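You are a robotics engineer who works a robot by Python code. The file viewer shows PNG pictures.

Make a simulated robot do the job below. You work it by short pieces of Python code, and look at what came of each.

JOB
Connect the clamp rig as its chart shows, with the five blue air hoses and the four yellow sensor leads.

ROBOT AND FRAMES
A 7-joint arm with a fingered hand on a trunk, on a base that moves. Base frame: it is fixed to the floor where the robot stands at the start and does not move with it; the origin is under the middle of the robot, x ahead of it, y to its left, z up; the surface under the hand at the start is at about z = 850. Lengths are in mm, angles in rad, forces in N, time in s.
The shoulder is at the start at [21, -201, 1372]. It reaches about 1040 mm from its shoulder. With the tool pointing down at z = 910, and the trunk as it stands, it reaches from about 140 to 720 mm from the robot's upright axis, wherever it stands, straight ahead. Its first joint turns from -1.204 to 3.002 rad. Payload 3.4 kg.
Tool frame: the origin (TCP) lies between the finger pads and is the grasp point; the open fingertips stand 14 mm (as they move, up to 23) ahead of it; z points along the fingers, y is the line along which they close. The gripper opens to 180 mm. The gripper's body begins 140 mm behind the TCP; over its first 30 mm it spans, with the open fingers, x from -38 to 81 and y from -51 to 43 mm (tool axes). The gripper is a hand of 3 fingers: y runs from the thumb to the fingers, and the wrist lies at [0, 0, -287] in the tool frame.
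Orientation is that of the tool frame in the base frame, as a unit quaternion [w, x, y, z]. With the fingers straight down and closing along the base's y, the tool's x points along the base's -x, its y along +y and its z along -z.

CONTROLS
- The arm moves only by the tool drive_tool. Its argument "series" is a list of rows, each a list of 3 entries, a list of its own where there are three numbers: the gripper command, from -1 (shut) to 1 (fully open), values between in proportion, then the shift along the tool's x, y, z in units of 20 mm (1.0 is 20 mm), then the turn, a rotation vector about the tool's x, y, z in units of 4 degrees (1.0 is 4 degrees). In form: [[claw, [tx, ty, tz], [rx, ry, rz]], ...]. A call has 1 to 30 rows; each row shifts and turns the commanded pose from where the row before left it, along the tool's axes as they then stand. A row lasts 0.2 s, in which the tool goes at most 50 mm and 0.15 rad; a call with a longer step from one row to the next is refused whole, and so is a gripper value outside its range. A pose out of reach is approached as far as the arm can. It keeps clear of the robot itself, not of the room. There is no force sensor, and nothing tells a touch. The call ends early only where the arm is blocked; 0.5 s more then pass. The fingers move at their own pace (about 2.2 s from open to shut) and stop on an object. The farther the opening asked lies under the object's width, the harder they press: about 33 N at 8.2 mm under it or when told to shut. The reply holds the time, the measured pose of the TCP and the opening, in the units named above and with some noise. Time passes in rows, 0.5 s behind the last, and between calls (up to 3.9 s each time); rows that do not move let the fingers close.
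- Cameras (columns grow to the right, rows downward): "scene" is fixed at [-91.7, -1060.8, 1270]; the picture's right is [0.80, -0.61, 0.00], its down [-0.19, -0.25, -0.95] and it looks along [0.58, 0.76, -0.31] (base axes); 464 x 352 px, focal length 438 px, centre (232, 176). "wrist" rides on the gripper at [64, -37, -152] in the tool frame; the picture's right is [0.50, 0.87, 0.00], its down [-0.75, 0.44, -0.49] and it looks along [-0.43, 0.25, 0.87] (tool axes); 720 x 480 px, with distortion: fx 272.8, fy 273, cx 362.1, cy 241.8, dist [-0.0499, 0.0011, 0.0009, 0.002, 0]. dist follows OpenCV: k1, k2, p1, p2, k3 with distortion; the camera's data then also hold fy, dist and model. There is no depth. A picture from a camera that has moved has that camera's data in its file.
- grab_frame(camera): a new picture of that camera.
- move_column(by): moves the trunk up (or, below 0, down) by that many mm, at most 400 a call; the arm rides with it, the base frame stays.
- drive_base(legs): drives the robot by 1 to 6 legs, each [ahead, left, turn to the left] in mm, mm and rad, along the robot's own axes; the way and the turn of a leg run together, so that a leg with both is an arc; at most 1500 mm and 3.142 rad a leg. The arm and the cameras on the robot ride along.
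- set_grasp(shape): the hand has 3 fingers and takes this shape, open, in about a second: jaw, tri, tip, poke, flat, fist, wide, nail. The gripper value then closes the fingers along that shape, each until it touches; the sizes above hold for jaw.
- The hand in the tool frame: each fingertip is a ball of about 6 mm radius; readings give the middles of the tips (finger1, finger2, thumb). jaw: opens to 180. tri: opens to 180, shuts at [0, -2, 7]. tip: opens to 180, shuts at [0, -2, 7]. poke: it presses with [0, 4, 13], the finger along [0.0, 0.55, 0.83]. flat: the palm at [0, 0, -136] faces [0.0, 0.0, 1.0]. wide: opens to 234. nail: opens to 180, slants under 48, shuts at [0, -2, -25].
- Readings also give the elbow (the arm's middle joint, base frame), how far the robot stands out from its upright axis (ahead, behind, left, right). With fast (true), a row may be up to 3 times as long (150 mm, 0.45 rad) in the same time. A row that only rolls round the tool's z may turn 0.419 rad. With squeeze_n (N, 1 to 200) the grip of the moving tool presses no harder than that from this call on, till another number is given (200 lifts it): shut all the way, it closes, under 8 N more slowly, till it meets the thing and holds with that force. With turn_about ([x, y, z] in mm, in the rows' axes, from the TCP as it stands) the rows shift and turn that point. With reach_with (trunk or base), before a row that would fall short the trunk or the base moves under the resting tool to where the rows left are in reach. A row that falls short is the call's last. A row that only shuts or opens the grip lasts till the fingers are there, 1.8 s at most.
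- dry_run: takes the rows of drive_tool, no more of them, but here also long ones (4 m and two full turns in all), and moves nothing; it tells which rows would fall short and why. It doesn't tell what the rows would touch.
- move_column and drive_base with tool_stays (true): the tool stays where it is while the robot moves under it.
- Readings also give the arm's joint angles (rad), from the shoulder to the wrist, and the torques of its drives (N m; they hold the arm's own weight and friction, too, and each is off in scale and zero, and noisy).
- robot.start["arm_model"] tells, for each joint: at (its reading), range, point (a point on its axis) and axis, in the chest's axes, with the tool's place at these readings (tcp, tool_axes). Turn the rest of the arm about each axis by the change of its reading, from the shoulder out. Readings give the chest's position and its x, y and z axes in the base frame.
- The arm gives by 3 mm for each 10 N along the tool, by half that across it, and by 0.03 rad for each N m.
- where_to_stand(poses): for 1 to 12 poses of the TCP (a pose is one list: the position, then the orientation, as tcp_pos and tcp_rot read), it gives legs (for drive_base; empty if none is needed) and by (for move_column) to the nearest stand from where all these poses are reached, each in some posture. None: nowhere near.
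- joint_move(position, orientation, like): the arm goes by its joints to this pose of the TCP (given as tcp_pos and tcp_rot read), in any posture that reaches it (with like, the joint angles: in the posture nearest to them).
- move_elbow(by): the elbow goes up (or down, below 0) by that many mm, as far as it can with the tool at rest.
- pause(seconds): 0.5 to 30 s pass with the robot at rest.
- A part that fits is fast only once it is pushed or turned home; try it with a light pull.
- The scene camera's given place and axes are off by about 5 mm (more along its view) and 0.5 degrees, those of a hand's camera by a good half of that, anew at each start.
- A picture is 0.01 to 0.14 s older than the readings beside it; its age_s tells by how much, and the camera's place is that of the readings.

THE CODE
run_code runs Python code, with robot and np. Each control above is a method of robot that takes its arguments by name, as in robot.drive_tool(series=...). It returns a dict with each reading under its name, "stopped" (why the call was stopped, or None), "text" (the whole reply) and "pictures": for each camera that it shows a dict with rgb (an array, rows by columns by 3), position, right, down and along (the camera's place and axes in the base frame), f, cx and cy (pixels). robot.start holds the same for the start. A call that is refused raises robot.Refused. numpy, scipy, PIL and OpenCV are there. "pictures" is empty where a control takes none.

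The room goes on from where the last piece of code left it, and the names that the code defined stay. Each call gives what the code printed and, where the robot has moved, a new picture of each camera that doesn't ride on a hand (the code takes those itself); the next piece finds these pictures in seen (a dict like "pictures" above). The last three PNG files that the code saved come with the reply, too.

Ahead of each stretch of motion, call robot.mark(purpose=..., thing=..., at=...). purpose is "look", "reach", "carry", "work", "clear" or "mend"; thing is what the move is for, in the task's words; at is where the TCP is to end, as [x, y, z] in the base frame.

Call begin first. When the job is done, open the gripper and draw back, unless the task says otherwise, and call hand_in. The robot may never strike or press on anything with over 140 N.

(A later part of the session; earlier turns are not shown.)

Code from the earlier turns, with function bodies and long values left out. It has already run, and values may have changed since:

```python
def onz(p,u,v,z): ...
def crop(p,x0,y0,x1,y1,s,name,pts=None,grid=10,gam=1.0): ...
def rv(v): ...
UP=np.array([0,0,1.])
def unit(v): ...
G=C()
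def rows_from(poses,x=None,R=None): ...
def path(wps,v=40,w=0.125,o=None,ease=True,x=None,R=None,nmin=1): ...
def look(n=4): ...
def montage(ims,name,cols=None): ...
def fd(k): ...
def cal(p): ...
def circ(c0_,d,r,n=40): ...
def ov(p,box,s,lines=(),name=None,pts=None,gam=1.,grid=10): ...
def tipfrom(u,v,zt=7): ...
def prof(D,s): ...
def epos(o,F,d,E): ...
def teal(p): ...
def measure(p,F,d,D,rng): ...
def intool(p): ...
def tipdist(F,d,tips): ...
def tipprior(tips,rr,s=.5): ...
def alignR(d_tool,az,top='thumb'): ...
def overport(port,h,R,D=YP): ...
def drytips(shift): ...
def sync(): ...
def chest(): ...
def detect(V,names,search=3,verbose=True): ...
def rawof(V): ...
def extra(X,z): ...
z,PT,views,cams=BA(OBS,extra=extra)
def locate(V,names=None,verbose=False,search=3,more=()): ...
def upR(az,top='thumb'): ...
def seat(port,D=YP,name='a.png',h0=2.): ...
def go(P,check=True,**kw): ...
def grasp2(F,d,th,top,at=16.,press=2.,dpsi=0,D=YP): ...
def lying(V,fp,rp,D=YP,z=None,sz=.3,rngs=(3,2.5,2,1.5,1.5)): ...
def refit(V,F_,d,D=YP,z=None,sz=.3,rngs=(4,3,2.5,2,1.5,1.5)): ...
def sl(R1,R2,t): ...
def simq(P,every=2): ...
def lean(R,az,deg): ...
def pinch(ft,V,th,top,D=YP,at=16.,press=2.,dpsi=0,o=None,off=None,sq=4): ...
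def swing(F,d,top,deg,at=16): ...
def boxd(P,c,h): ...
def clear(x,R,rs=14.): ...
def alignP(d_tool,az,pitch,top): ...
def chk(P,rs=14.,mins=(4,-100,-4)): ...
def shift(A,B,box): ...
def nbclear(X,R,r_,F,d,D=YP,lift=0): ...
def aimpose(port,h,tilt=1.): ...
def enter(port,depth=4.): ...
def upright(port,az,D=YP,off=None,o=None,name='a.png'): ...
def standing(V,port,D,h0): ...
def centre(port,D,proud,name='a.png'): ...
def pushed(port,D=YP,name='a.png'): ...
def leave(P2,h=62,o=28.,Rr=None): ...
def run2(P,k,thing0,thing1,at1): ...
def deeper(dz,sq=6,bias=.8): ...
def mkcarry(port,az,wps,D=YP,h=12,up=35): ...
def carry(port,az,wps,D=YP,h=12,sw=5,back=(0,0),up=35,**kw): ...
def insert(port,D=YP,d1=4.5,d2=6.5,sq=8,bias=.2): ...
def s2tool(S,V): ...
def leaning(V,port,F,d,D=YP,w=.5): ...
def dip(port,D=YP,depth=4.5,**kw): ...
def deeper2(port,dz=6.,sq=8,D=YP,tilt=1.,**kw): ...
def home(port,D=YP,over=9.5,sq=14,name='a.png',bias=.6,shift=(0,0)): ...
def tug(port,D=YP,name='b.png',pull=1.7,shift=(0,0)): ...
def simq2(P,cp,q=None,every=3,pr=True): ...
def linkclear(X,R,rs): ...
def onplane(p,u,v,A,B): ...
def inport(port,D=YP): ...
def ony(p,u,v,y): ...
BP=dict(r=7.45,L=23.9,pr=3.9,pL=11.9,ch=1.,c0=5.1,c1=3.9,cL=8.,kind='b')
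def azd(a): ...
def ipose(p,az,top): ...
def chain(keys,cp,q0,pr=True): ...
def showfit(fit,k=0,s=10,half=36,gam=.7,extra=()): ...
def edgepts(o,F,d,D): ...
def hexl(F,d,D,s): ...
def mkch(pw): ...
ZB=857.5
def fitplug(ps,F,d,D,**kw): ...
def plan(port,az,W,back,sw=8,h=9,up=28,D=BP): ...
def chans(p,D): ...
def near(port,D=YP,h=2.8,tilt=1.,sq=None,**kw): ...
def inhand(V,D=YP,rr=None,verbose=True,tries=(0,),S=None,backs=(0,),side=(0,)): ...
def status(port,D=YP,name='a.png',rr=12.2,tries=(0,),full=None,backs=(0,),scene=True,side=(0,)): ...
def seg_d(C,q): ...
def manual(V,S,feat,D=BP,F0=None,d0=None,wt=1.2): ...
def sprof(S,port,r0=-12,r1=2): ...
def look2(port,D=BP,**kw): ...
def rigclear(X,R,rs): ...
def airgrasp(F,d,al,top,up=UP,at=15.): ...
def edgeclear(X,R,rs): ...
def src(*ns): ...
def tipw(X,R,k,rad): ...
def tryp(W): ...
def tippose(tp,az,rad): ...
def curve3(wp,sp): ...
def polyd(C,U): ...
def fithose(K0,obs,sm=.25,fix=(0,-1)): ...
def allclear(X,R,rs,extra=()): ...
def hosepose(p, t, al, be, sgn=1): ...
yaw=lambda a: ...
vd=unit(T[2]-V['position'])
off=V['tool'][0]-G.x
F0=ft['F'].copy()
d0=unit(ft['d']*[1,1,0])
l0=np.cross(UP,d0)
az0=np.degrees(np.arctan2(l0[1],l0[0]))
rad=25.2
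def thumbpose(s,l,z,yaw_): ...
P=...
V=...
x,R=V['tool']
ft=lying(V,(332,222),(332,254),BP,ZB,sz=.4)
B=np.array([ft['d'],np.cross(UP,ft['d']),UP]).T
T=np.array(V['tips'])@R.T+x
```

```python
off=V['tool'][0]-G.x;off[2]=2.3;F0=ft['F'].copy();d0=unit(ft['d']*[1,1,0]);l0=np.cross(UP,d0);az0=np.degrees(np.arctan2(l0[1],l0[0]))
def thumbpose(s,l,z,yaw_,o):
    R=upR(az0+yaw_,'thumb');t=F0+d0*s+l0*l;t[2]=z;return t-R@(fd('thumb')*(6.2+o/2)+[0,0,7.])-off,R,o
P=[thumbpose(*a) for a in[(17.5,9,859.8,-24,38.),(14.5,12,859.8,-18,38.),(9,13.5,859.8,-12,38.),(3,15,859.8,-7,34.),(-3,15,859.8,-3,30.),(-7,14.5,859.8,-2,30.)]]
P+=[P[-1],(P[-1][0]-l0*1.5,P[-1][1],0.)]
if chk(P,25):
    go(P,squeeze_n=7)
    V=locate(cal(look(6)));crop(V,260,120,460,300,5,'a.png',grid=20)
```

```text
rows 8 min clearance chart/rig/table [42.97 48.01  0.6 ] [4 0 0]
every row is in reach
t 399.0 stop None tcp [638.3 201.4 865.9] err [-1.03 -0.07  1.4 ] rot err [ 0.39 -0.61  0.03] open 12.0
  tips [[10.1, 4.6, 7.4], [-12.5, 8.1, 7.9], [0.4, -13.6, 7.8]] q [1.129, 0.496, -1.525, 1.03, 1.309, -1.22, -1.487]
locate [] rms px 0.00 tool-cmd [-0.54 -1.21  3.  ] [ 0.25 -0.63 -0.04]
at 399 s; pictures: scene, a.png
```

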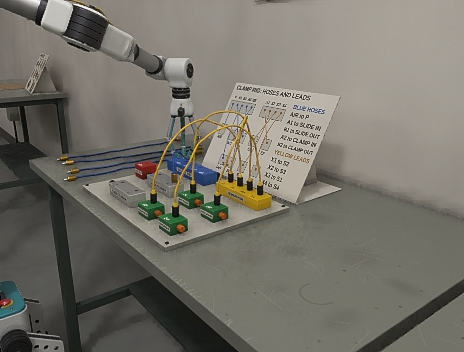

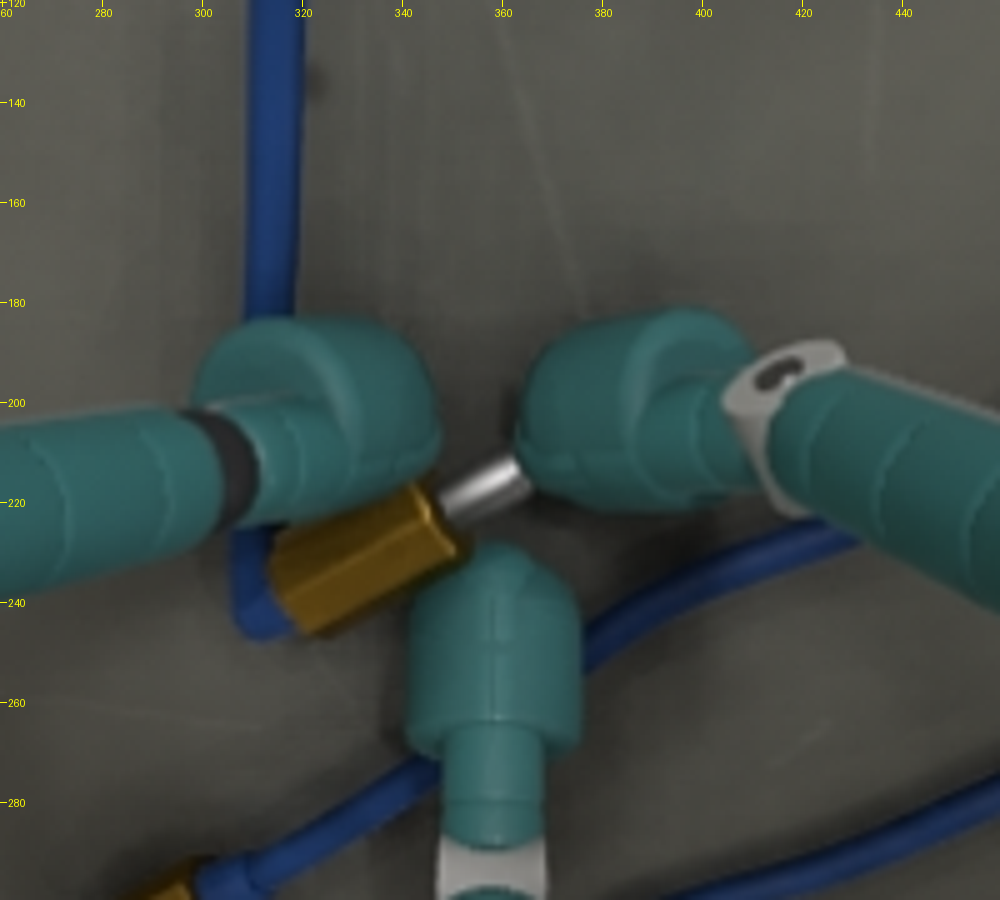

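```python
x,R=V['tool'];ft=lying(V,(346,224),(320,238),BP,ZB,sz=.8);B=np.array([ft['d'],np.cross(UP,ft['d']),UP]).T
T=np.array(V['tips'])@R.T+x;print(T.round(1),((T-ft['F'])@B).round(1));print('boot',ft['F']-ft['d']*31.7)
for z in(857.5,):print(z,[(onz(V,*u,z).round().tolist(),((onz(V,*u,z)-ft['F'])@B).round(1).tolist()) for u in[(314,125),(313,180),(309,232)]])
showfit(ft,s=10,half=40).save('a.png')
```

```text
F [645.78 201.21 857.1 ] az 179.7 dz 0.00 sd [0.28 0.31 0.73 0.01 0.01] rms 0.27 [51]
[[627.8 199.6 860. ]
 [646.  213.3 859.7]
 [645.  188.1 859.7]] [[ 18.    1.7   2.9]
 [ -0.2 -12.1   2.6]
 [  0.8  13.1   2.6]]
boot [677.48 201.07 857.02]
857.5 [([630.0, 142.0, 858.0], [15.2, 59.2, 0.4]), ([649.0, 167.0, 858.0], [-3.5, 34.3, 0.4]), ([673.0, 194.0, 858.0], [-26.8, 7.0, 0.4])]
at 399 s; pictures: a.png
```

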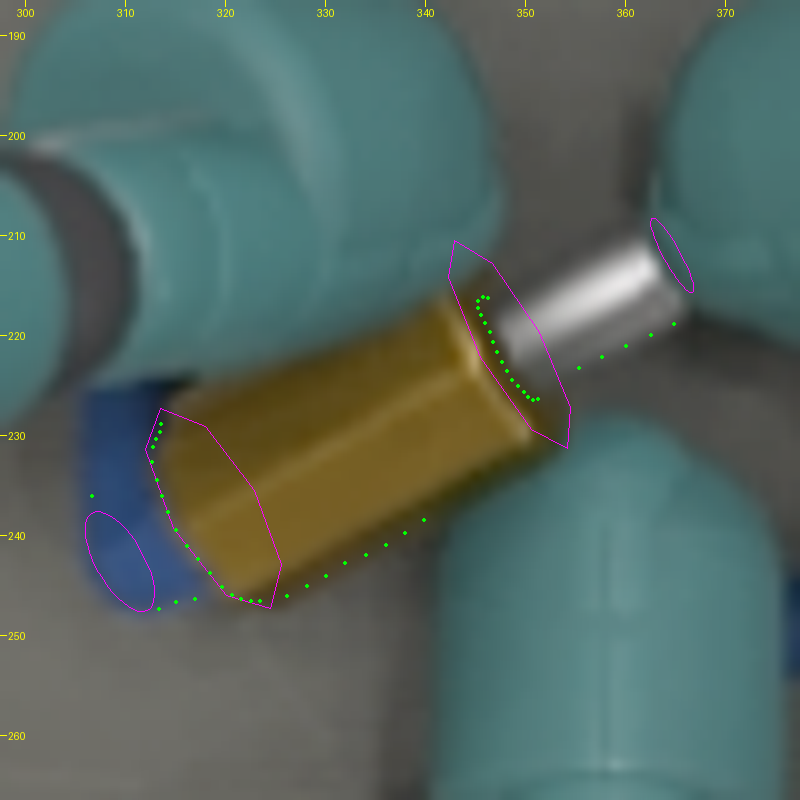

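```python
off=V['tool'][0]-G.x;b0=ft['F']-ft['d']*31.7;b0[2]=0;b1=np.array([660,189,0.]);X0=G.x+off;R0=G.R.copy();P=[]
for t in np.r_[.02,np.linspace(.06,.98,17),1]:
    dR=rv(UP*np.radians(-138*t));b=b0+(b1-b0)*np.clip((t-.45)/.55,0,1)**1.5;h=8*min(1,t/.15,(1-t)/.15)
    P.append((b+dR@(X0-b0)-off+UP*h,dR@R0,0.))
print(np.array([allclear(x+off,R_,13) for x,R_,o in P]).round().min(0))
if chk(P,13):
    go(P)
    V=locate(cal(look(6)));crop(V,0,0,720,480,2,'a.png',grid=50)
```

```text
[ 53. 220.  76. 299. 109. 305.  60. 296.]
rows 19 min clearance chart/rig/table [53.45 76.79  0.6 ] [ 0  1 18]
would fall short: row 18 (row 18: the arm is stretched; short by 5.0 mm and 0.07 rad; the last pose is in reach with the trunk moved by -50.0 mm; with reach_with the robot looks for a place from which the rows are in reach)
at 399 s; pictures: scene
```

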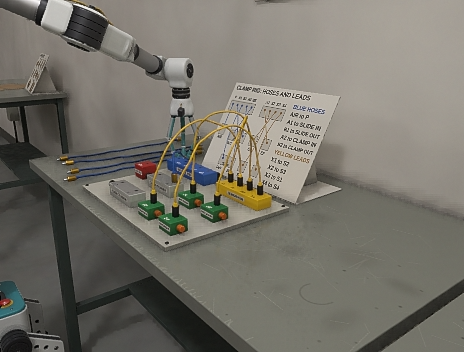

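```python
b1=np.array([656,188,0.]);P=[];pp=(T[1]+T[2])/2
for t in np.r_[.02,np.linspace(.06,.98,17),1]:
    dR=rv(UP*np.radians(-138*t));b=b0+(b1-b0)*np.clip((t-.4)/.6,0,1)**1.2;h=8*min(1,t/.15,(1-t)/.15)
    p_=b+dR@(pp-b0)+UP*h;L_=lean(np.eye(3),215,9*np.clip((t-.3)/.6,0,1))
    P.append((p_+L_@dR@(X0-pp)-off,L_@dR@R0,0.))
rr=rows_from(P);print(max(np.linalg.norm(r[2]) for r in rr)*4)
if chk(P,13):
    go(P)
    V=locate(cal(look(6)));crop(V,0,0,720,480,2,'a.png',grid=50)
```

```text
7.9816628502531906
rows 19 min clearance chart/rig/table [51.89 76.79  0.45] [18  1 18]
every row is in reach
t 403.4 stop None tcp [683.5 215.8 867.5] err [-0.19  0.85  2.06] rot err [ 0.45 -0.61  0.06] open 0.0
  tips [[2.9, 3.3, 7.4], [-4.3, 3.5, 7.0], [-0.2, -4.7, 7.9]] q [1.018, 0.443, -1.251, 0.934, 1.152, -1.159, 0.803]
locate [] rms px 0.00 tool-cmd [-0.91  0.02  3.25] [ 0.4  -0.73  0.11]
at 403 s; pictures: scene, a.png
```

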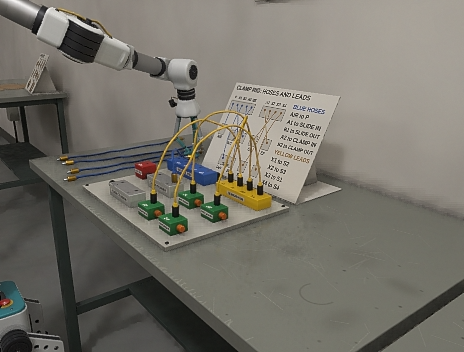

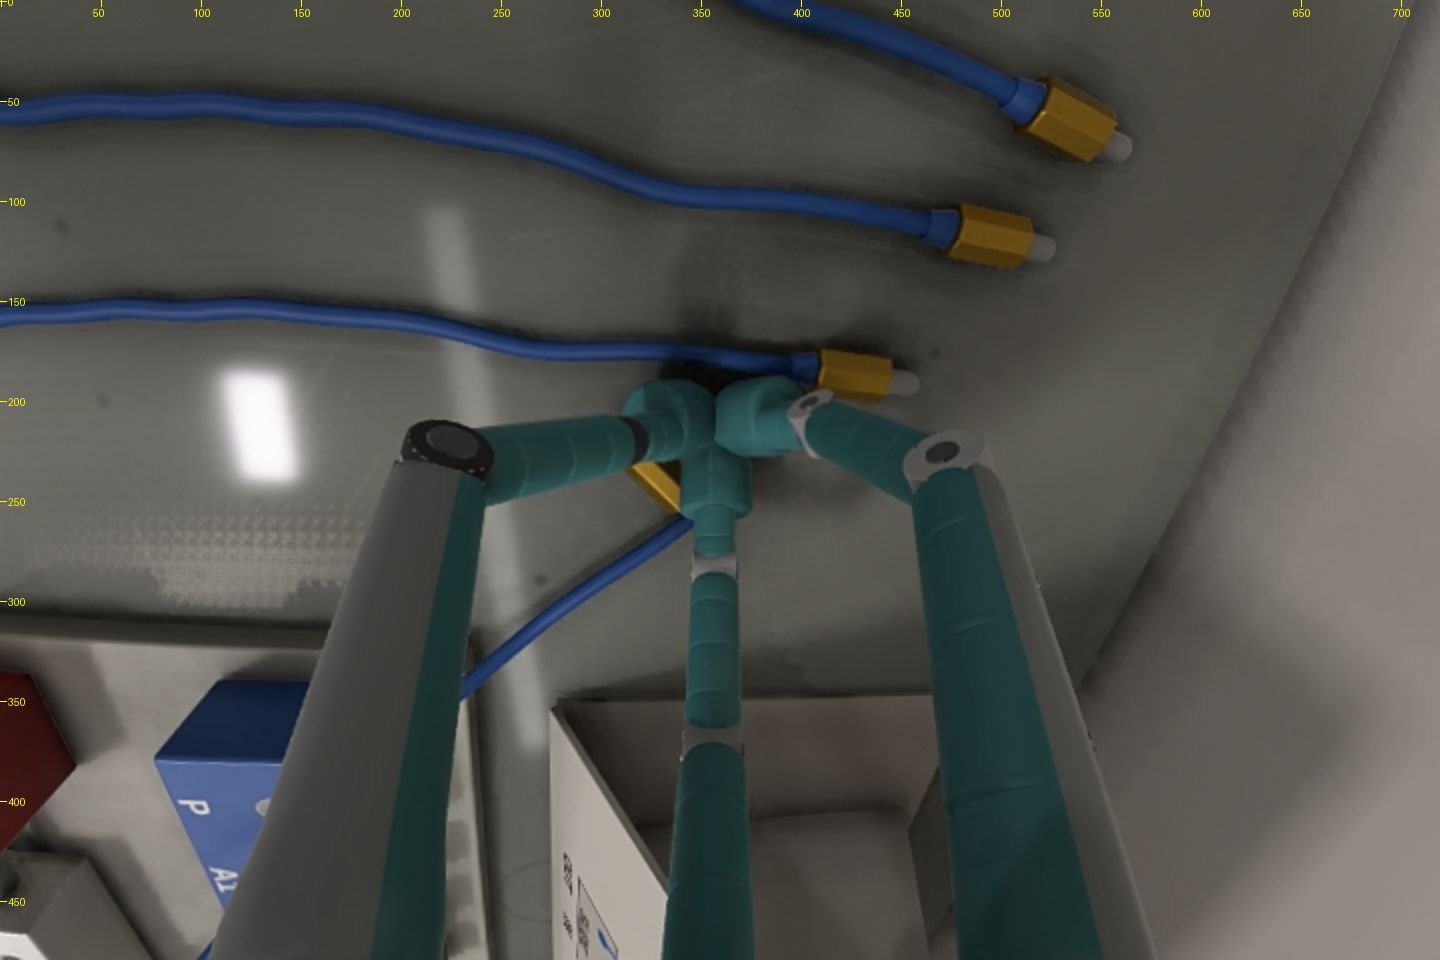

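```python
print(onz(V,343,257,ZB),onz(V,318,232,ZB+5),onz(V,338,252,ZB+5))
off=V['tool'][0]-G.x
b=onz(V,349,257,ZB);dd=unit(onz(V,316,232,ZB+5)-onz(V,338,254,ZB+5));az=np.degrees(np.arctan2(dd[1],dd[0]));print(b,az)
mid=b+dd*19.8
Rt=lean(upR(az+90,'thumb'),200,5);Xt=mid+UP*(2.8)+Rt[:,1]*4.5-Rt[:,2]*7
P=[(G.x+UP*8,G.R,6.)]+path([(G.x+UP*20+[-3,-3,0],sl(G.R,Rt,.15)),(Xt+UP*24-off,Rt)],v=20,w=.14,o=[30,42],x=G.x+UP*8)
P=[(x,R_,max(o,6.)) for x,R_,o in P]
if chk(P,25):
    go(P,squeeze_n=6)
    V=locate(cal(look(6)));crop(V,260,120,460,300,5,'a.png',grid=20)
```

```text
[680.13 184.23 857.5 ] [660.78 203.07 862.5 ] [675.37 190.26 862.5 ]
[684.28 184.62 857.5 ] 138.5846678850997
rows 11 min clearance chart/rig/table [44.46 67.22  7.36] [ 1 10  0]
every row is in reach
t 406.2 stop None tcp [672.5 200.8 890.9] err [-0.23 -0.06  2.53] rot err [ 0.21 -0.57  0.26] open 41.6
  tips [[23.9, 14.1, 7.1], [-22.8, 12.3, 6.8], [0.5, -27.2, 6.6]] q [1.112, 0.49, -1.405, 1.009, 1.234, -1.211, -0.312]
locate ['P'] rms px 0.02 tool-cmd [-0.14  1.28  1.76] [ 0.27 -0.58  0.21]
at 406 s; pictures: scene, a.png
```

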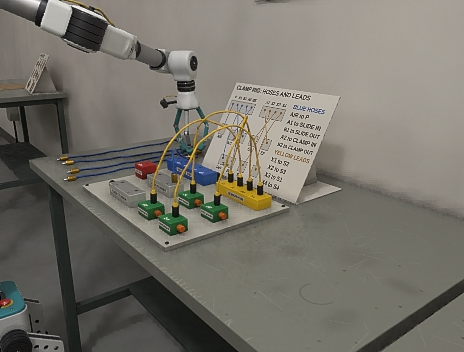

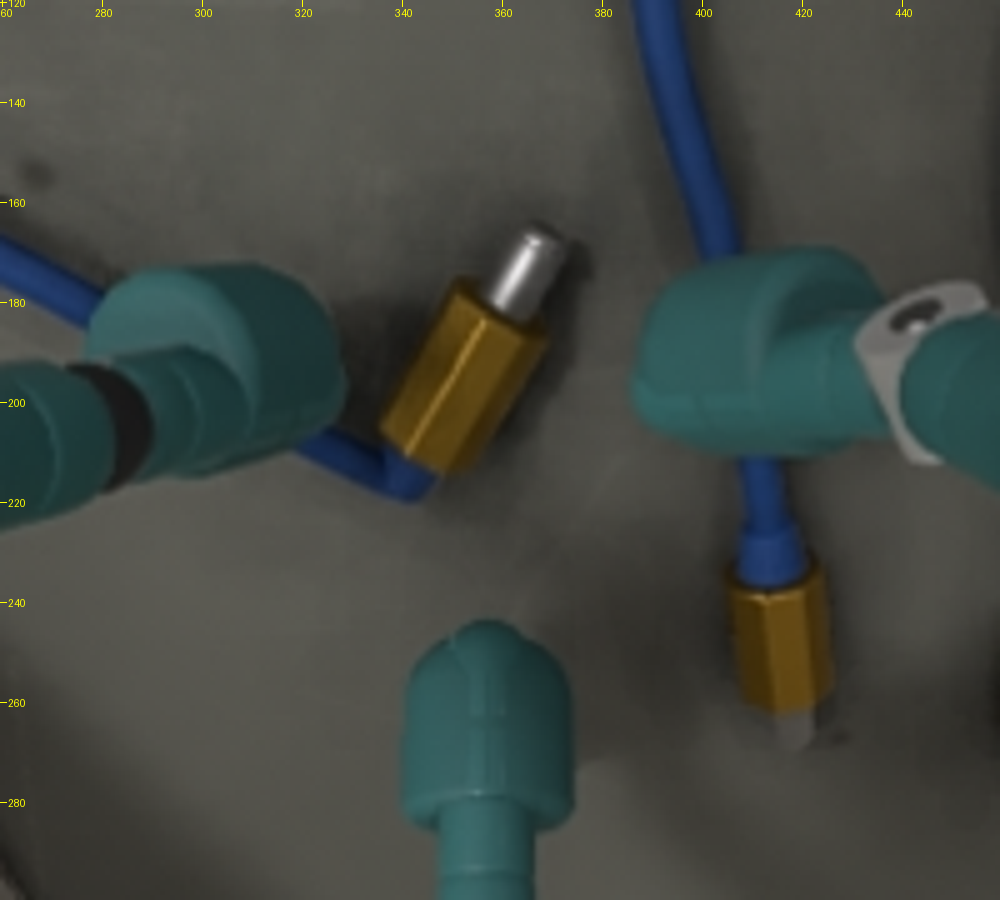

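```python
ft=lying(V,(359,182),(344,209),BP,ZB);off=V['tool'][0]-G.x;off[2]=2.3
az=np.degrees(np.arctan2(ft['d'][1],ft['d'][0]));mid=ft['F']-ft['d']*11.85
Rt=lean(upR(az+90,'thumb'),200,3);Xt=mid+UP*2.4+Rt[:,1]*4.5-Rt[:,2]*7
print((np.array([fd(k)*27+[0,0,7] for k in('f1','f2','thumb')])@Rt.T+Xt).round(1))
P=path([(Xt-off+UP*8,Rt),(Xt-off,Rt)],v=13,o=42.)+[(Xt-off,Rt,42.),(Xt-off,Rt,0.)]
b0=ft['F']-ft['d']*31.7;b0[2]=0;b1=np.array([654,187,0.]);P2=[]
for t in np.r_[.03,np.linspace(.1,.96,11),1]:
    dR=rv(UP*np.radians((40-az)*t));b=b0+(b1-b0)*t;h=3*min(1,t/.15,(1-t)/.15)
    P2.append((b+dR@(Xt-b0)-off+UP*h,dR@Rt,0.))
print(max(np.linalg.norm(r[2]) for r in rows_from(P+P2))*4,P2[-1][0])
if chk(P+P2,18):
    go(P,squeeze_n=6)
    V=locate(cal(look(6)));crop(V,280,140,440,280,6,'a.png',grid=20)
```

```text
F [660.41 208.37 857.4 ] az 139.6 dz 0.01 sd [0.16 0.06 0.31 0.01 0.01] rms 0.14 [74]
[[663.3 229.6 859.9]
 [698.9 199.3 861.1]
 [654.9 183.6 858.6]]
8.56784700316746 [672.17 195.39 864.55]
rows 18 min clearance chart/rig/table [45.03 65.69 -0.16] [14 17  2]
every row is in reach
t 409.7 stop None tcp [670.1 203.3 867. ] err [-2.05  0.59  2.45] rot err [-0.   -0.73 -0.27] open 17.9
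  tips [[9.0, 5.0, 5.7], [-9.0, 5.3, 5.9], [-0.6, -12.9, 5.8]] q [1.098, 0.419, -1.414, 0.88, 1.241, -1.203, -0.374]
locate [] rms px 0.00 tool-cmd [-0.34  0.76  1.8 ] [-0.03 -0.7  -0.2 ]
at 410 s; pictures: scene, a.png
```

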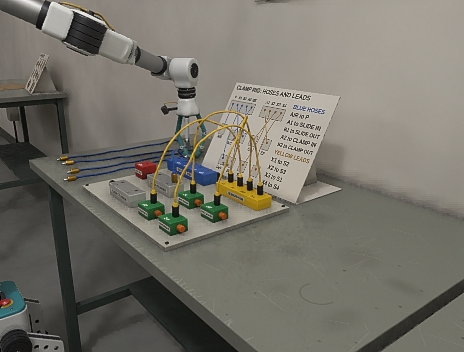

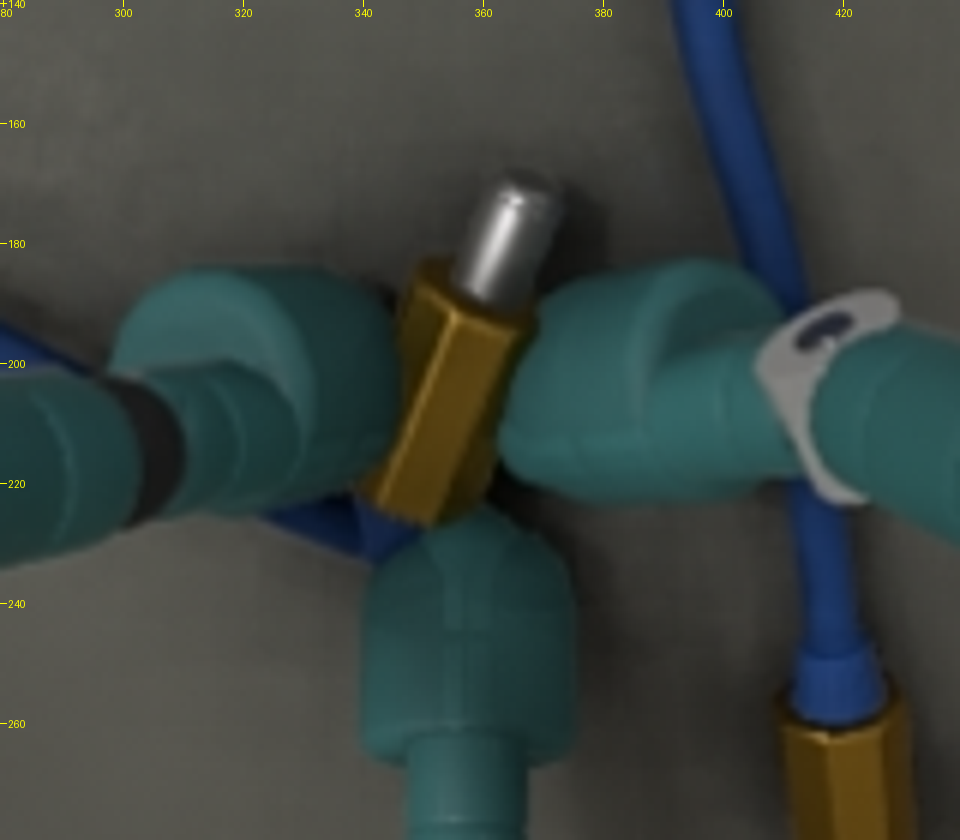

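```python
x,R=V['tool'];f_=lying(V,(358,190),(345,223),BP,860,sz=4.);B=np.array([f_['d'],np.cross(UP,f_['d']),UP]).T
T=np.array(V['tips'])@R.T+x;print(T.round(1),((T-f_['F'])@B).round(1),(f_['F']-x)@R,f_['d']@R)
vd=unit(T[2]-V['position'])
montage([showfit(f_,s=8,half=45),ov(V,(310,165,400,255),8,[circ(t,vd,6.4) for t in T],gam=.7)],'a.png')
```

```text
F [655.05 209.09 856.62] az 148.1 dz 0.00 sd [0.51 0.11 1.1  0.01 0.01] rms 0.16 [42]
[[668.6 213.2 860.6]
 [682.4 201.7 861.1]
 [664.2 193.4 859.9]] [[ -9.3 -10.6   4. ]
 [-27.1  -8.2   4.4]
 [-16.1   8.5   3.3]] [16.71 -7.12  8.78] [ 0.99 -0.15 -0.05]
at 410 s; pictures: a.png
```

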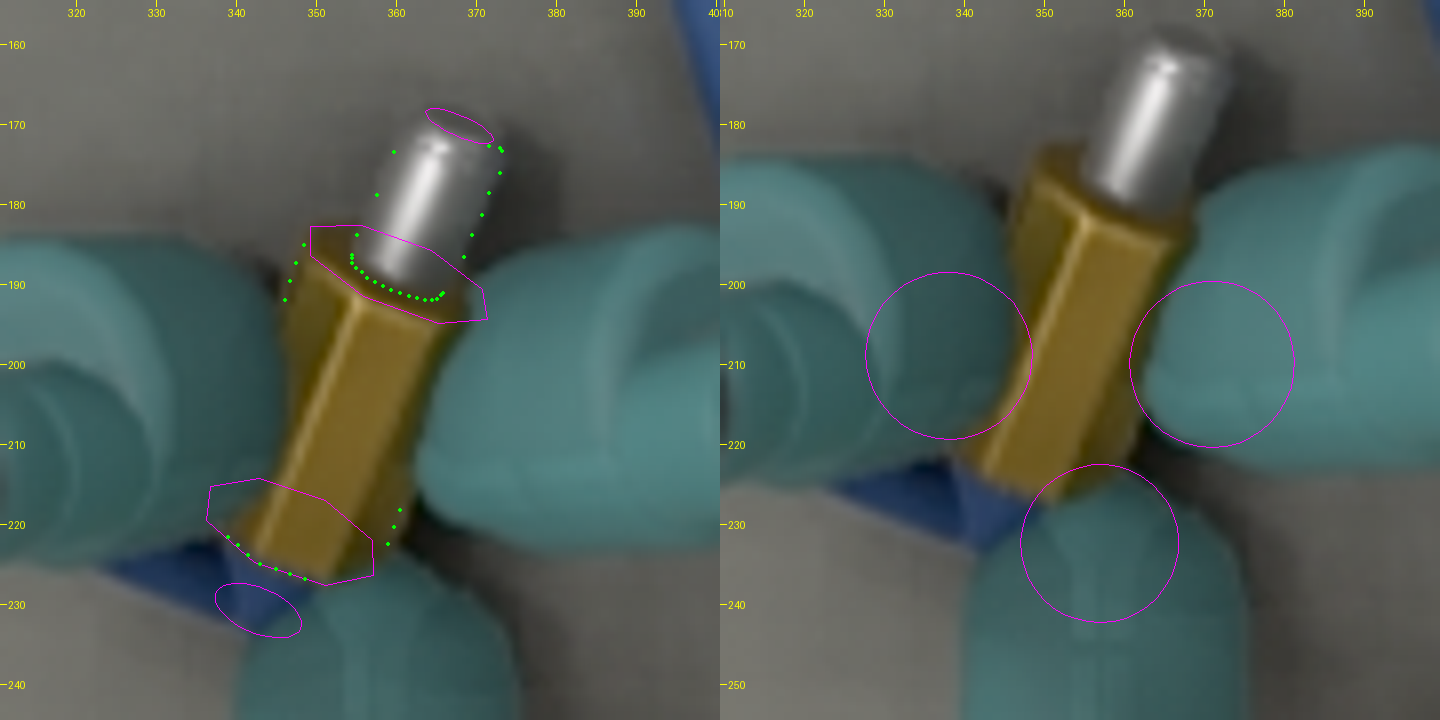

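```python
off=V['tool'][0]-G.x;X0=G.x+off;R0=G.R.copy();b0=f_['F']-f_['d']*31.7;b0[2]=0;b1=np.array([654,187,0.]);P2=[]
for t in np.r_[.03,np.linspace(.1,.96,13),1]:
    dR=rv(UP*np.radians(-108*t));b=b0+(b1-b0)*t+np.array([2,-9,0])*np.sin(np.pi*t)
    P2.append((b+dR@(X0-b0)-off,dR@R0,0.))
if chk(P2,12):
    go(P2)
    V=locate(cal(look(6)));crop(V,260,120,460,300,5,'a.png',grid=20)
```

```text
rows 15 min clearance chart/rig/table [39.63 63.81  0.12] [ 9 14  9]
every row is in reach
t 413.3 stop None tcp [666.6 193.2 866.2] err [-1.46  0.72  1.65] rot err [ 0.21 -0.57 -0.15] open 15.7
  tips [[7.1, 6.2, 4.9], [-6.7, 5.9, 5.7], [-0.6, -12.9, 5.8]] q [1.058, 0.335, -1.255, 0.763, 1.084, -1.323, 1.449]
locate ['CO', 'B2', 'A1'] rms px 0.15 tool-cmd [-0.93  2.35  2.78] [ 0.17 -0.41 -0.16]
at 413 s; pictures: scene, a.png
```

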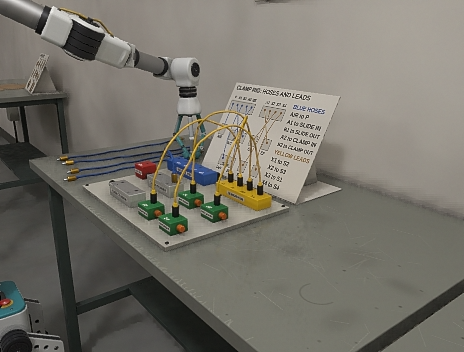

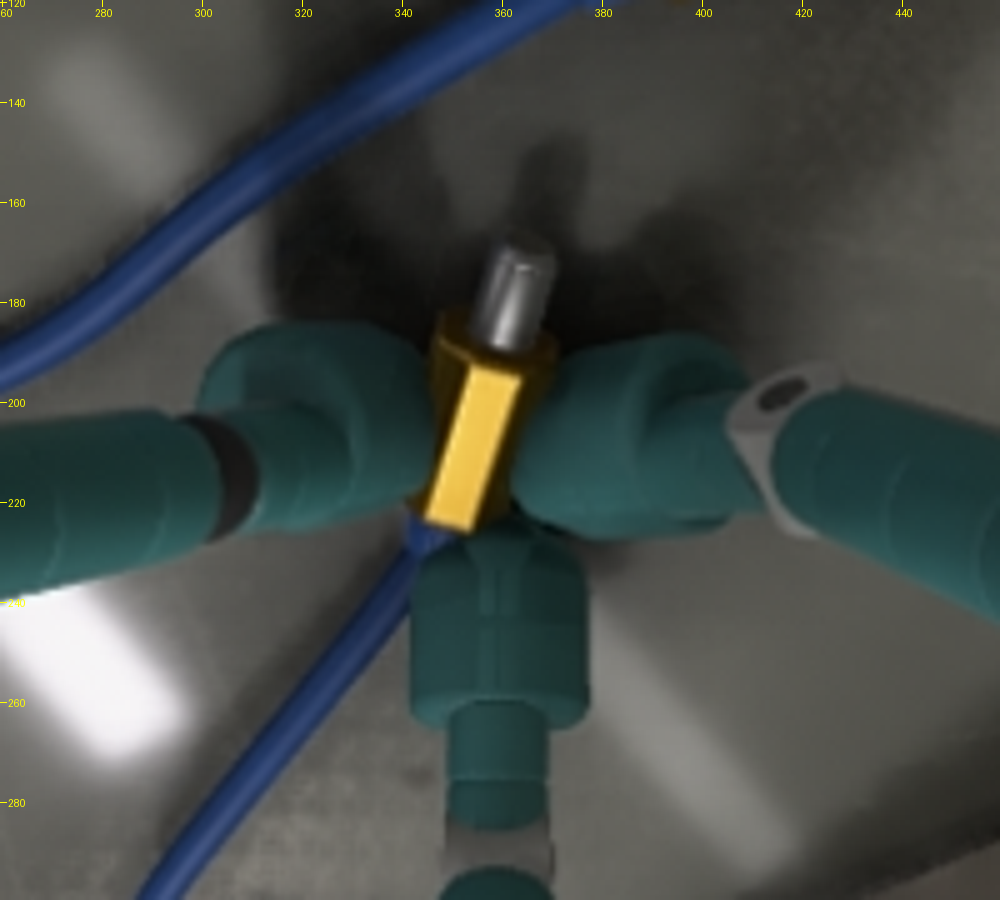

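```python
x,R=V['tool'];ft=lying(V,(358,190),(348,223),BP,ZB);off=V['tool'][0]-G.x
Xg,Rg=grasp2(ft['F'],ft['d'],43,'f1',18.5,1.5,0,BP);print(allclear(Xg,Rg,21).round())
X0=G.x.copy()
P=[(X0,G.R,34.),(X0+UP*6,G.R,34.)]+path([(X0+UP*22,sl(G.R,Rg,.12)),(Xg+UP*30-off,sl(G.R,Rg,.7)),(Xg+UP*20-off,Rg)],v=20,w=.14,o=[34,34,29],x=X0+UP*6)
P=[(x_,R_,max(o,29.)) for x_,R_,o in P];P=[(x_,R_,34. if i<6 else 29.) for i,(x_,R_,o) in enumerate(P)]
print(np.array([allclear(x_+off,R_,6+o/2) for x_,R_,o in P]).round().min(0))
if chk(P,23):
    robot.mark(purpose='reach',thing='other plug of the first blue air hose',at=Xg.tolist())
    go(P)
    V=locate(cal(look(6)));ft=refit(V,ft['F'],ft['d'],BP,ZB);showfit(ft,s=8,half=60).save('a.png')
    Xg,Rg=grasp2(ft['F'],ft['d'],43,'f1',18.5,1.5,0,BP);print(allclear(Xg,Rg,21).round())
```

```text
F [677.51 209.74 857.42] az 45.3 dz 0.08 sd [0.08 0.14 0.31 0.01 0.02] rms 0.42 [49]
[  8. 125.  37. 196.  49. 215.  44. 182.]
[ 15. 140.  50. 210.  61. 227.  47. 186.]
rows 12 min clearance chart/rig/table [10.4  32.37 -0.38] [11 11  0]
every row is in reach
t 417.1 stop None tcp [663.5 193.  884.2] err [-1.59 -0.91  1.3 ] rot err [ 0.18 -0.72 -0.2 ] open 29.5
  tips [[17.3, 9.5, 7.4], [-18.5, 10.9, 6.5], [-0.1, -20.9, 6.9]] q [0.71, 0.822, -1.051, 1.311, 1.593, -0.548, 0.326]
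locate [] rms px 0.00 tool-cmd [-2.99 -0.89  3.16] [ 0.02 -0.6  -0.1 ]
F [679.67 215.39 857.47] az 37.2 dz -0.06 sd [0.26 0.12 0.29 0.   0.01] rms 0.21 [76]
[ 23. 131.  28. 190.  53. 239.  35. 215.]
at 417 s; pictures: scene, a.png
```

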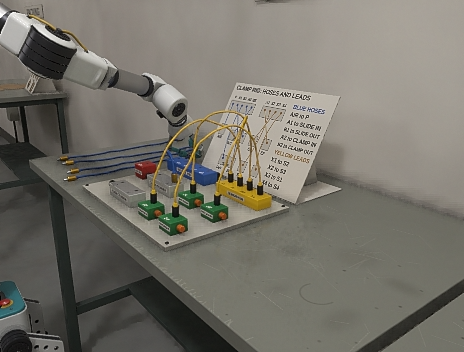

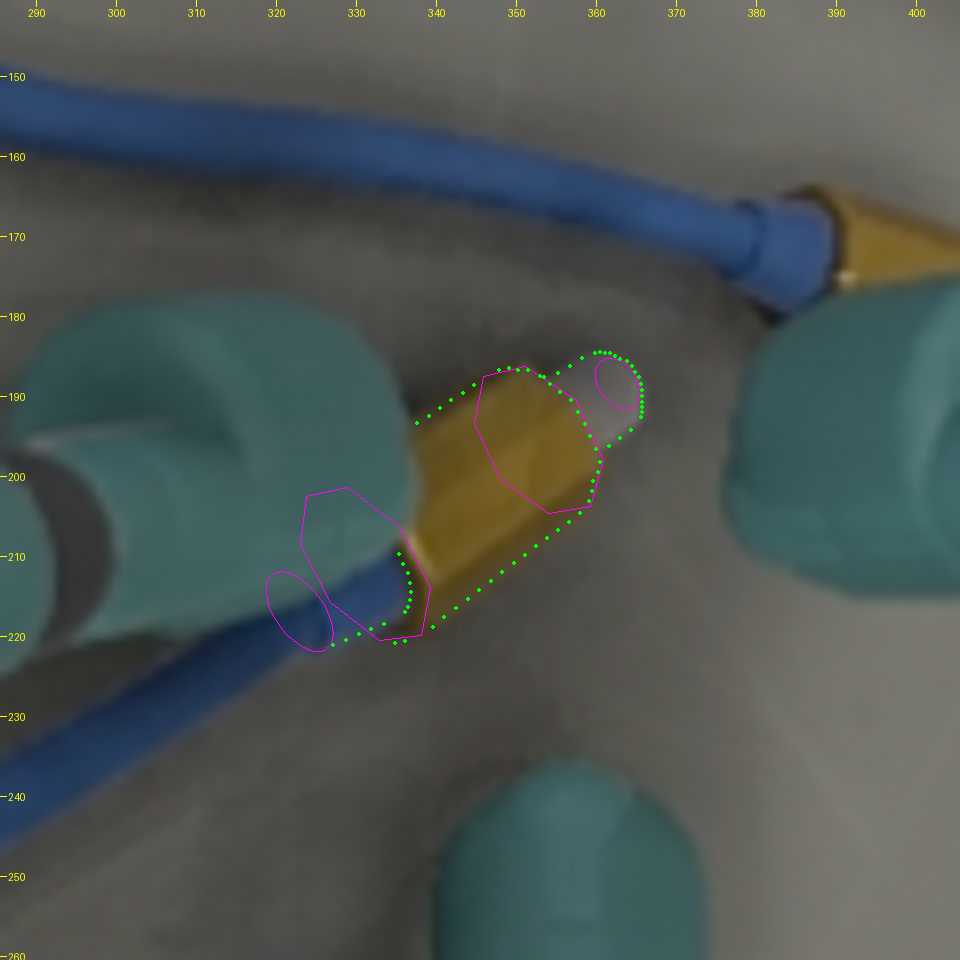

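```python
def pinch2(ft,V,top,th=43,at=18.,press=1.5,dpsi=0,oc=5.,sq=7,D=BP):
    off=V['tool'][0]-G.x
    Xg,Rg=grasp2(ft['F'],ft['d'],th,top,at,press,dpsi,D);Xg=Xg-off;o=G.o
    P=path([(Xg+UP*10,Rg),(Xg,Rg)],v=13,o=o)
    go(P+[(Xg,Rg,o),(Xg,Rg,oc)],squeeze_n=sq);G.top=top
    x=Xg+off+UP*press*.3;G.F=(ft['F']-x)@Rg;G.d=unit(ft['d']*[1,1,0])@Rg
    V=locate(cal(look(6)));f=inhand(V,D,side=(0,-6,6));G.F,G.d=f['F'],f['d'];G.V,G.ft=V,f;gripinfo(V);return V
def gripinfo(V):
    c=G.F+G.d*(7-G.F[2])/G.d[2];t=fd(G.top);print('tip radii',np.linalg.norm(V['tips'][:,:2],axis=1).round(1),'plug at tip plane: along top %.1f side %.1f'%(c@t,c@np.cross([0,0,1.],t)))
V=pinch2(ft,V,'f1');showfit(G.ft,s=10,half=45).save('a.png')
```

```text
t 419.1 stop None tcp [667.1 205.1 867.4] err [-0.84 -0.02  4.83] rot err [ 0.5  -0.88  0.17] open 17.2
  tips [[8.5, 5.1, 5.1], [-11.6, 7.5, 5.8], [-0.9, -12.3, 6.1]] q [0.665, 0.799, -1.11, 1.354, 1.281, -0.401, 0.712]
locate [] rms px 0.00 tool-cmd [-1.54  0.09  5.26] [ 0.43 -0.84  0.22]
F [ 4.62  3.8  20.42] d [0.59 0.3  0.75] tilt 41.4 rms 0.2 [37] [ -8.81 -19.41 -18.83] [13.18 10.66 11.84]
tip radii [ 9.9 13.8 12.3] plug at tip plane: along top -5.9 side 1.6
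at 419 s; pictures: scene, a.png
```

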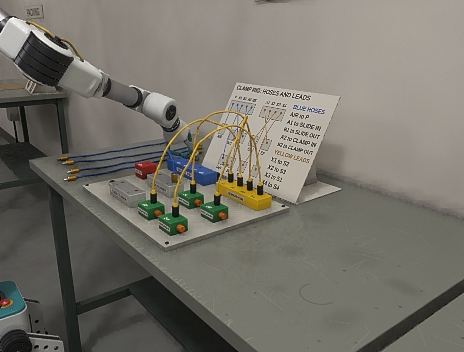

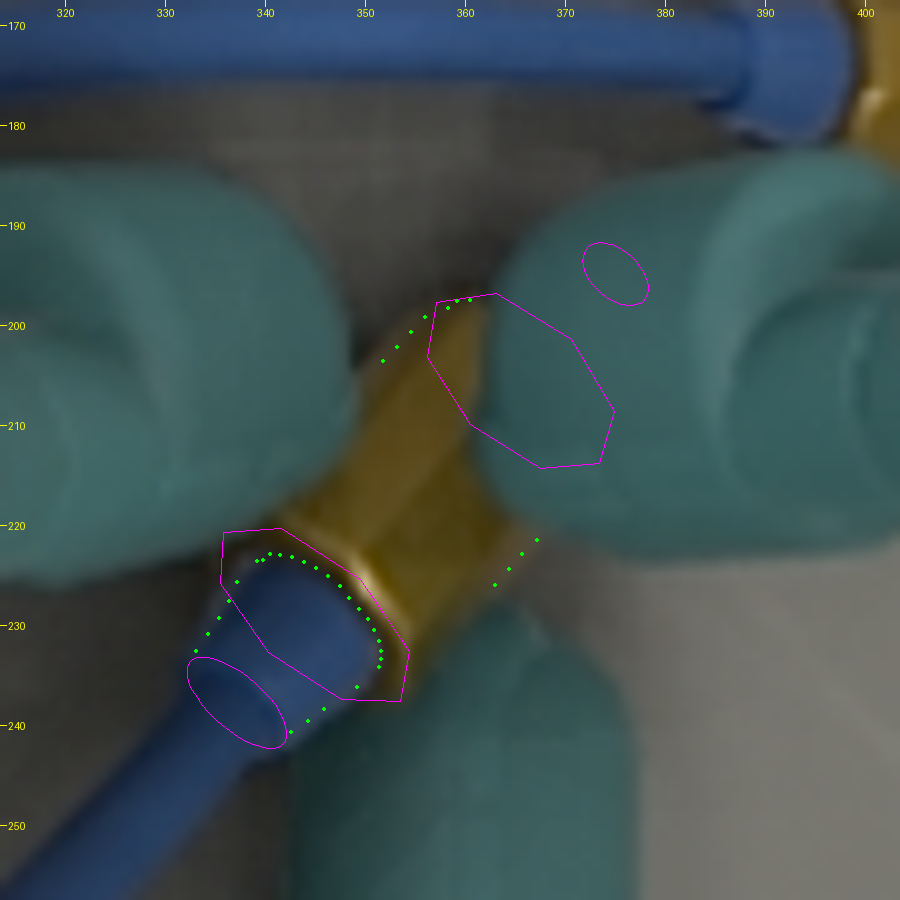

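```python
robot.mark(purpose='carry',thing='first blue air hose to A2',at=(PT['A2']+UP*30).tolist())
go([(G.x+np.array([-.35,-.2,1])*h,G.R,G.o) for h in(4,11,20,26)])
V=locate(cal(look(6)));f=inhand(V,BP,tries=(0,5,10),side=(0,));G.F,G.d=f['F'],f['d'];G.V,G.ft=V,f;gripinfo(V);showfit(G.ft,s=10,half=45).save('a.png')
```

```text
t 420.5 stop None tcp [657.1 200.5 892.1] err [-1.74  0.58  3.53] rot err [ 0.34 -0.71  0.27] open 20.4
  tips [[10.2, 5.6, 4.3], [-12.4, 5.9, 6.8], [0.3, -13.0, 5.8]] q [0.646, 0.86, -1.087, 1.457, 1.211, -0.428, 0.806]
locate [] rms px 0.00 tool-cmd [-3.34 -1.28  4.12] [ 0.39 -0.66  0.17]
F [ 2.43  2.39 19.32] d [0.51 0.35 0.78] tilt 38.4 rms 0.33 [43] [ -6.67 -16.16 -17.11] [15.87 11.32 11.46]
tip radii [11.6 13.7 13. ] plug at tip plane: along top -6.4 side 0.1
at 421 s; pictures: scene, a.png
```

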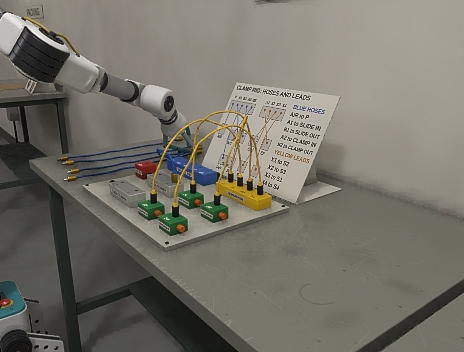

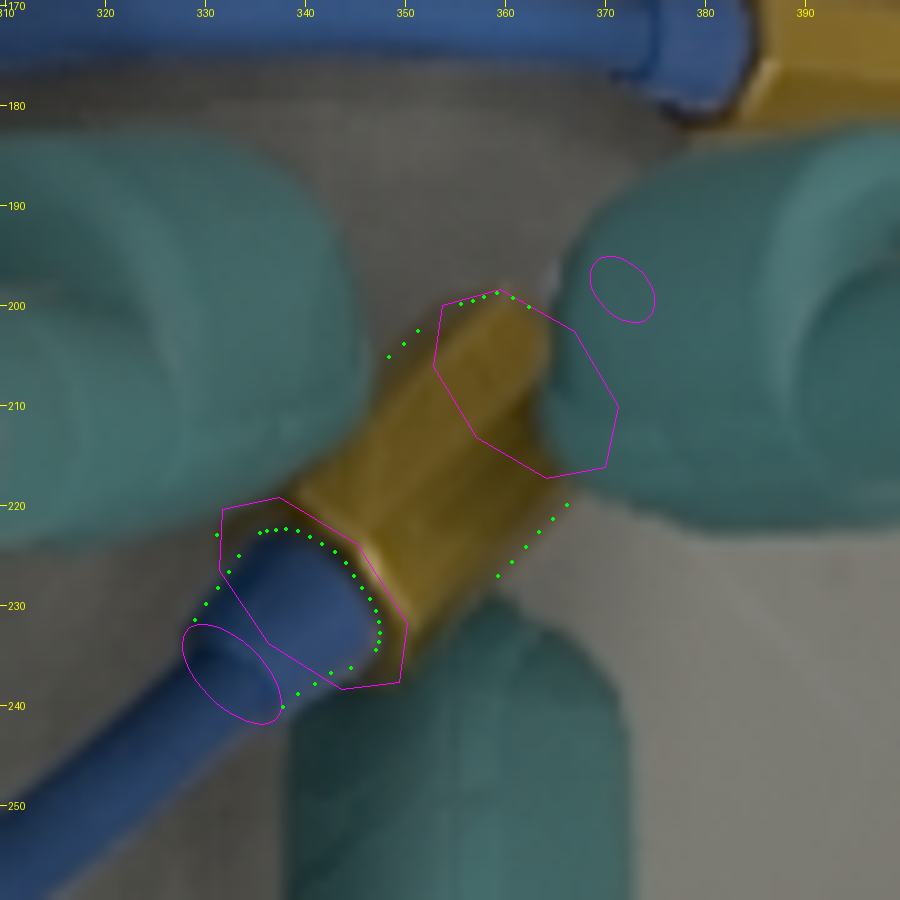

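```python
def carryb(port,az,wps,h=9,sw=0,back=None,up=30,D=BP,run=True,v=32):
    F0,d0=G.F,G.d
    if sw:G.F,G.d=swing(G.F,G.d,G.top,sw)
    Ri=alignR(G.d,az,G.top);Xi=overport(PT[port],h,Ri,D);o=G.o
    P=[] if back is None else [(G.x+np.r_[np.array(back)*hh,hh],G.R,o) for hh in(4,11,21)]
    W=[(np.array(a,float),sl(G.R,Ri,t) if np.isscalar(t) else t) for a,t in wps]
    P+=path(W+[(Xi+UP*up,Ri),(Xi,Ri)],v=v,w=.13,o=o,x=P[-1][0] if P else None);G.P=P
    ok=chk(P)
    if ok and run:
        robot.mark(purpose='carry',thing=G.thing+' to '+port,at=Xi.tolist())
        go(P);status(port,D,tries=(0,-6,6),side=(0,-6,6),full='b.png');gripinfo(G.V)
    else:G.F,G.d=F0,d0
def nearb(port,h=3.,tilt=1.,D=BP,**kw):
    X,R=aimpose(port,0,tilt);h0=(G.pin-PT[port])[2];R0=G.R.copy();X0=aimpose(port,0,0)[0]
    robot.mark(purpose='work',thing=G.thing+' into '+port,at=(X-UP*12).tolist())
    go([(X0+(X-X0)*t+UP*(h+(h0-h)*u),sl(R0,R,t),G.o) for t,u in((.5,.6),(.9,.2),(1,0))])
    status(port,D,**kw);gripinfo(G.V)
carryb('A2',82,[((635,165,945),.15),((598,95,1000),.5),((568,15,1005),.85)],h=11)
```

```text
rows 15 min clearance chart/rig/table [38.18 19.78 36.32] [ 0 14  0]
every row is in reach
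t 424.3 stop None tcp [558.6 -21.  938.7] err [-1.83  0.77  1.37] rot err [ 0.24 -0.61 -0.22] open 17.8
  tips [[9.4, 5.2, 5.1], [-12.3, 7.4, 7.0], [0.4, -14.3, 6.9]] q [1.133, 0.675, -1.616, 1.21, 0.913, -1.67, 0.316]
locate ['CO', 'B1', 'A1', 'P'] rms px 0.08 tool-cmd [-1.08  1.39  2.19] [ 0.34 -0.57 -0.31]
F [ 3.91  2.11 19.35] d [0.55 0.31 0.78] tilt 38.9 rms 0.35 [40, 73] [ -7.12 -16.89 -16.63] [13.86 12.57 12.65]
pin-port [-2.35  2.89 12.46] (wrist only [-2.44  3.29 12.9 ] ) dir [-0.05  0.03 -1.  ]
tip radii [10.7 14.4 14.3] plug at tip plane: along top -5.5 side 0.0
at 425 s; pictures: scene, a.png, b.png
```

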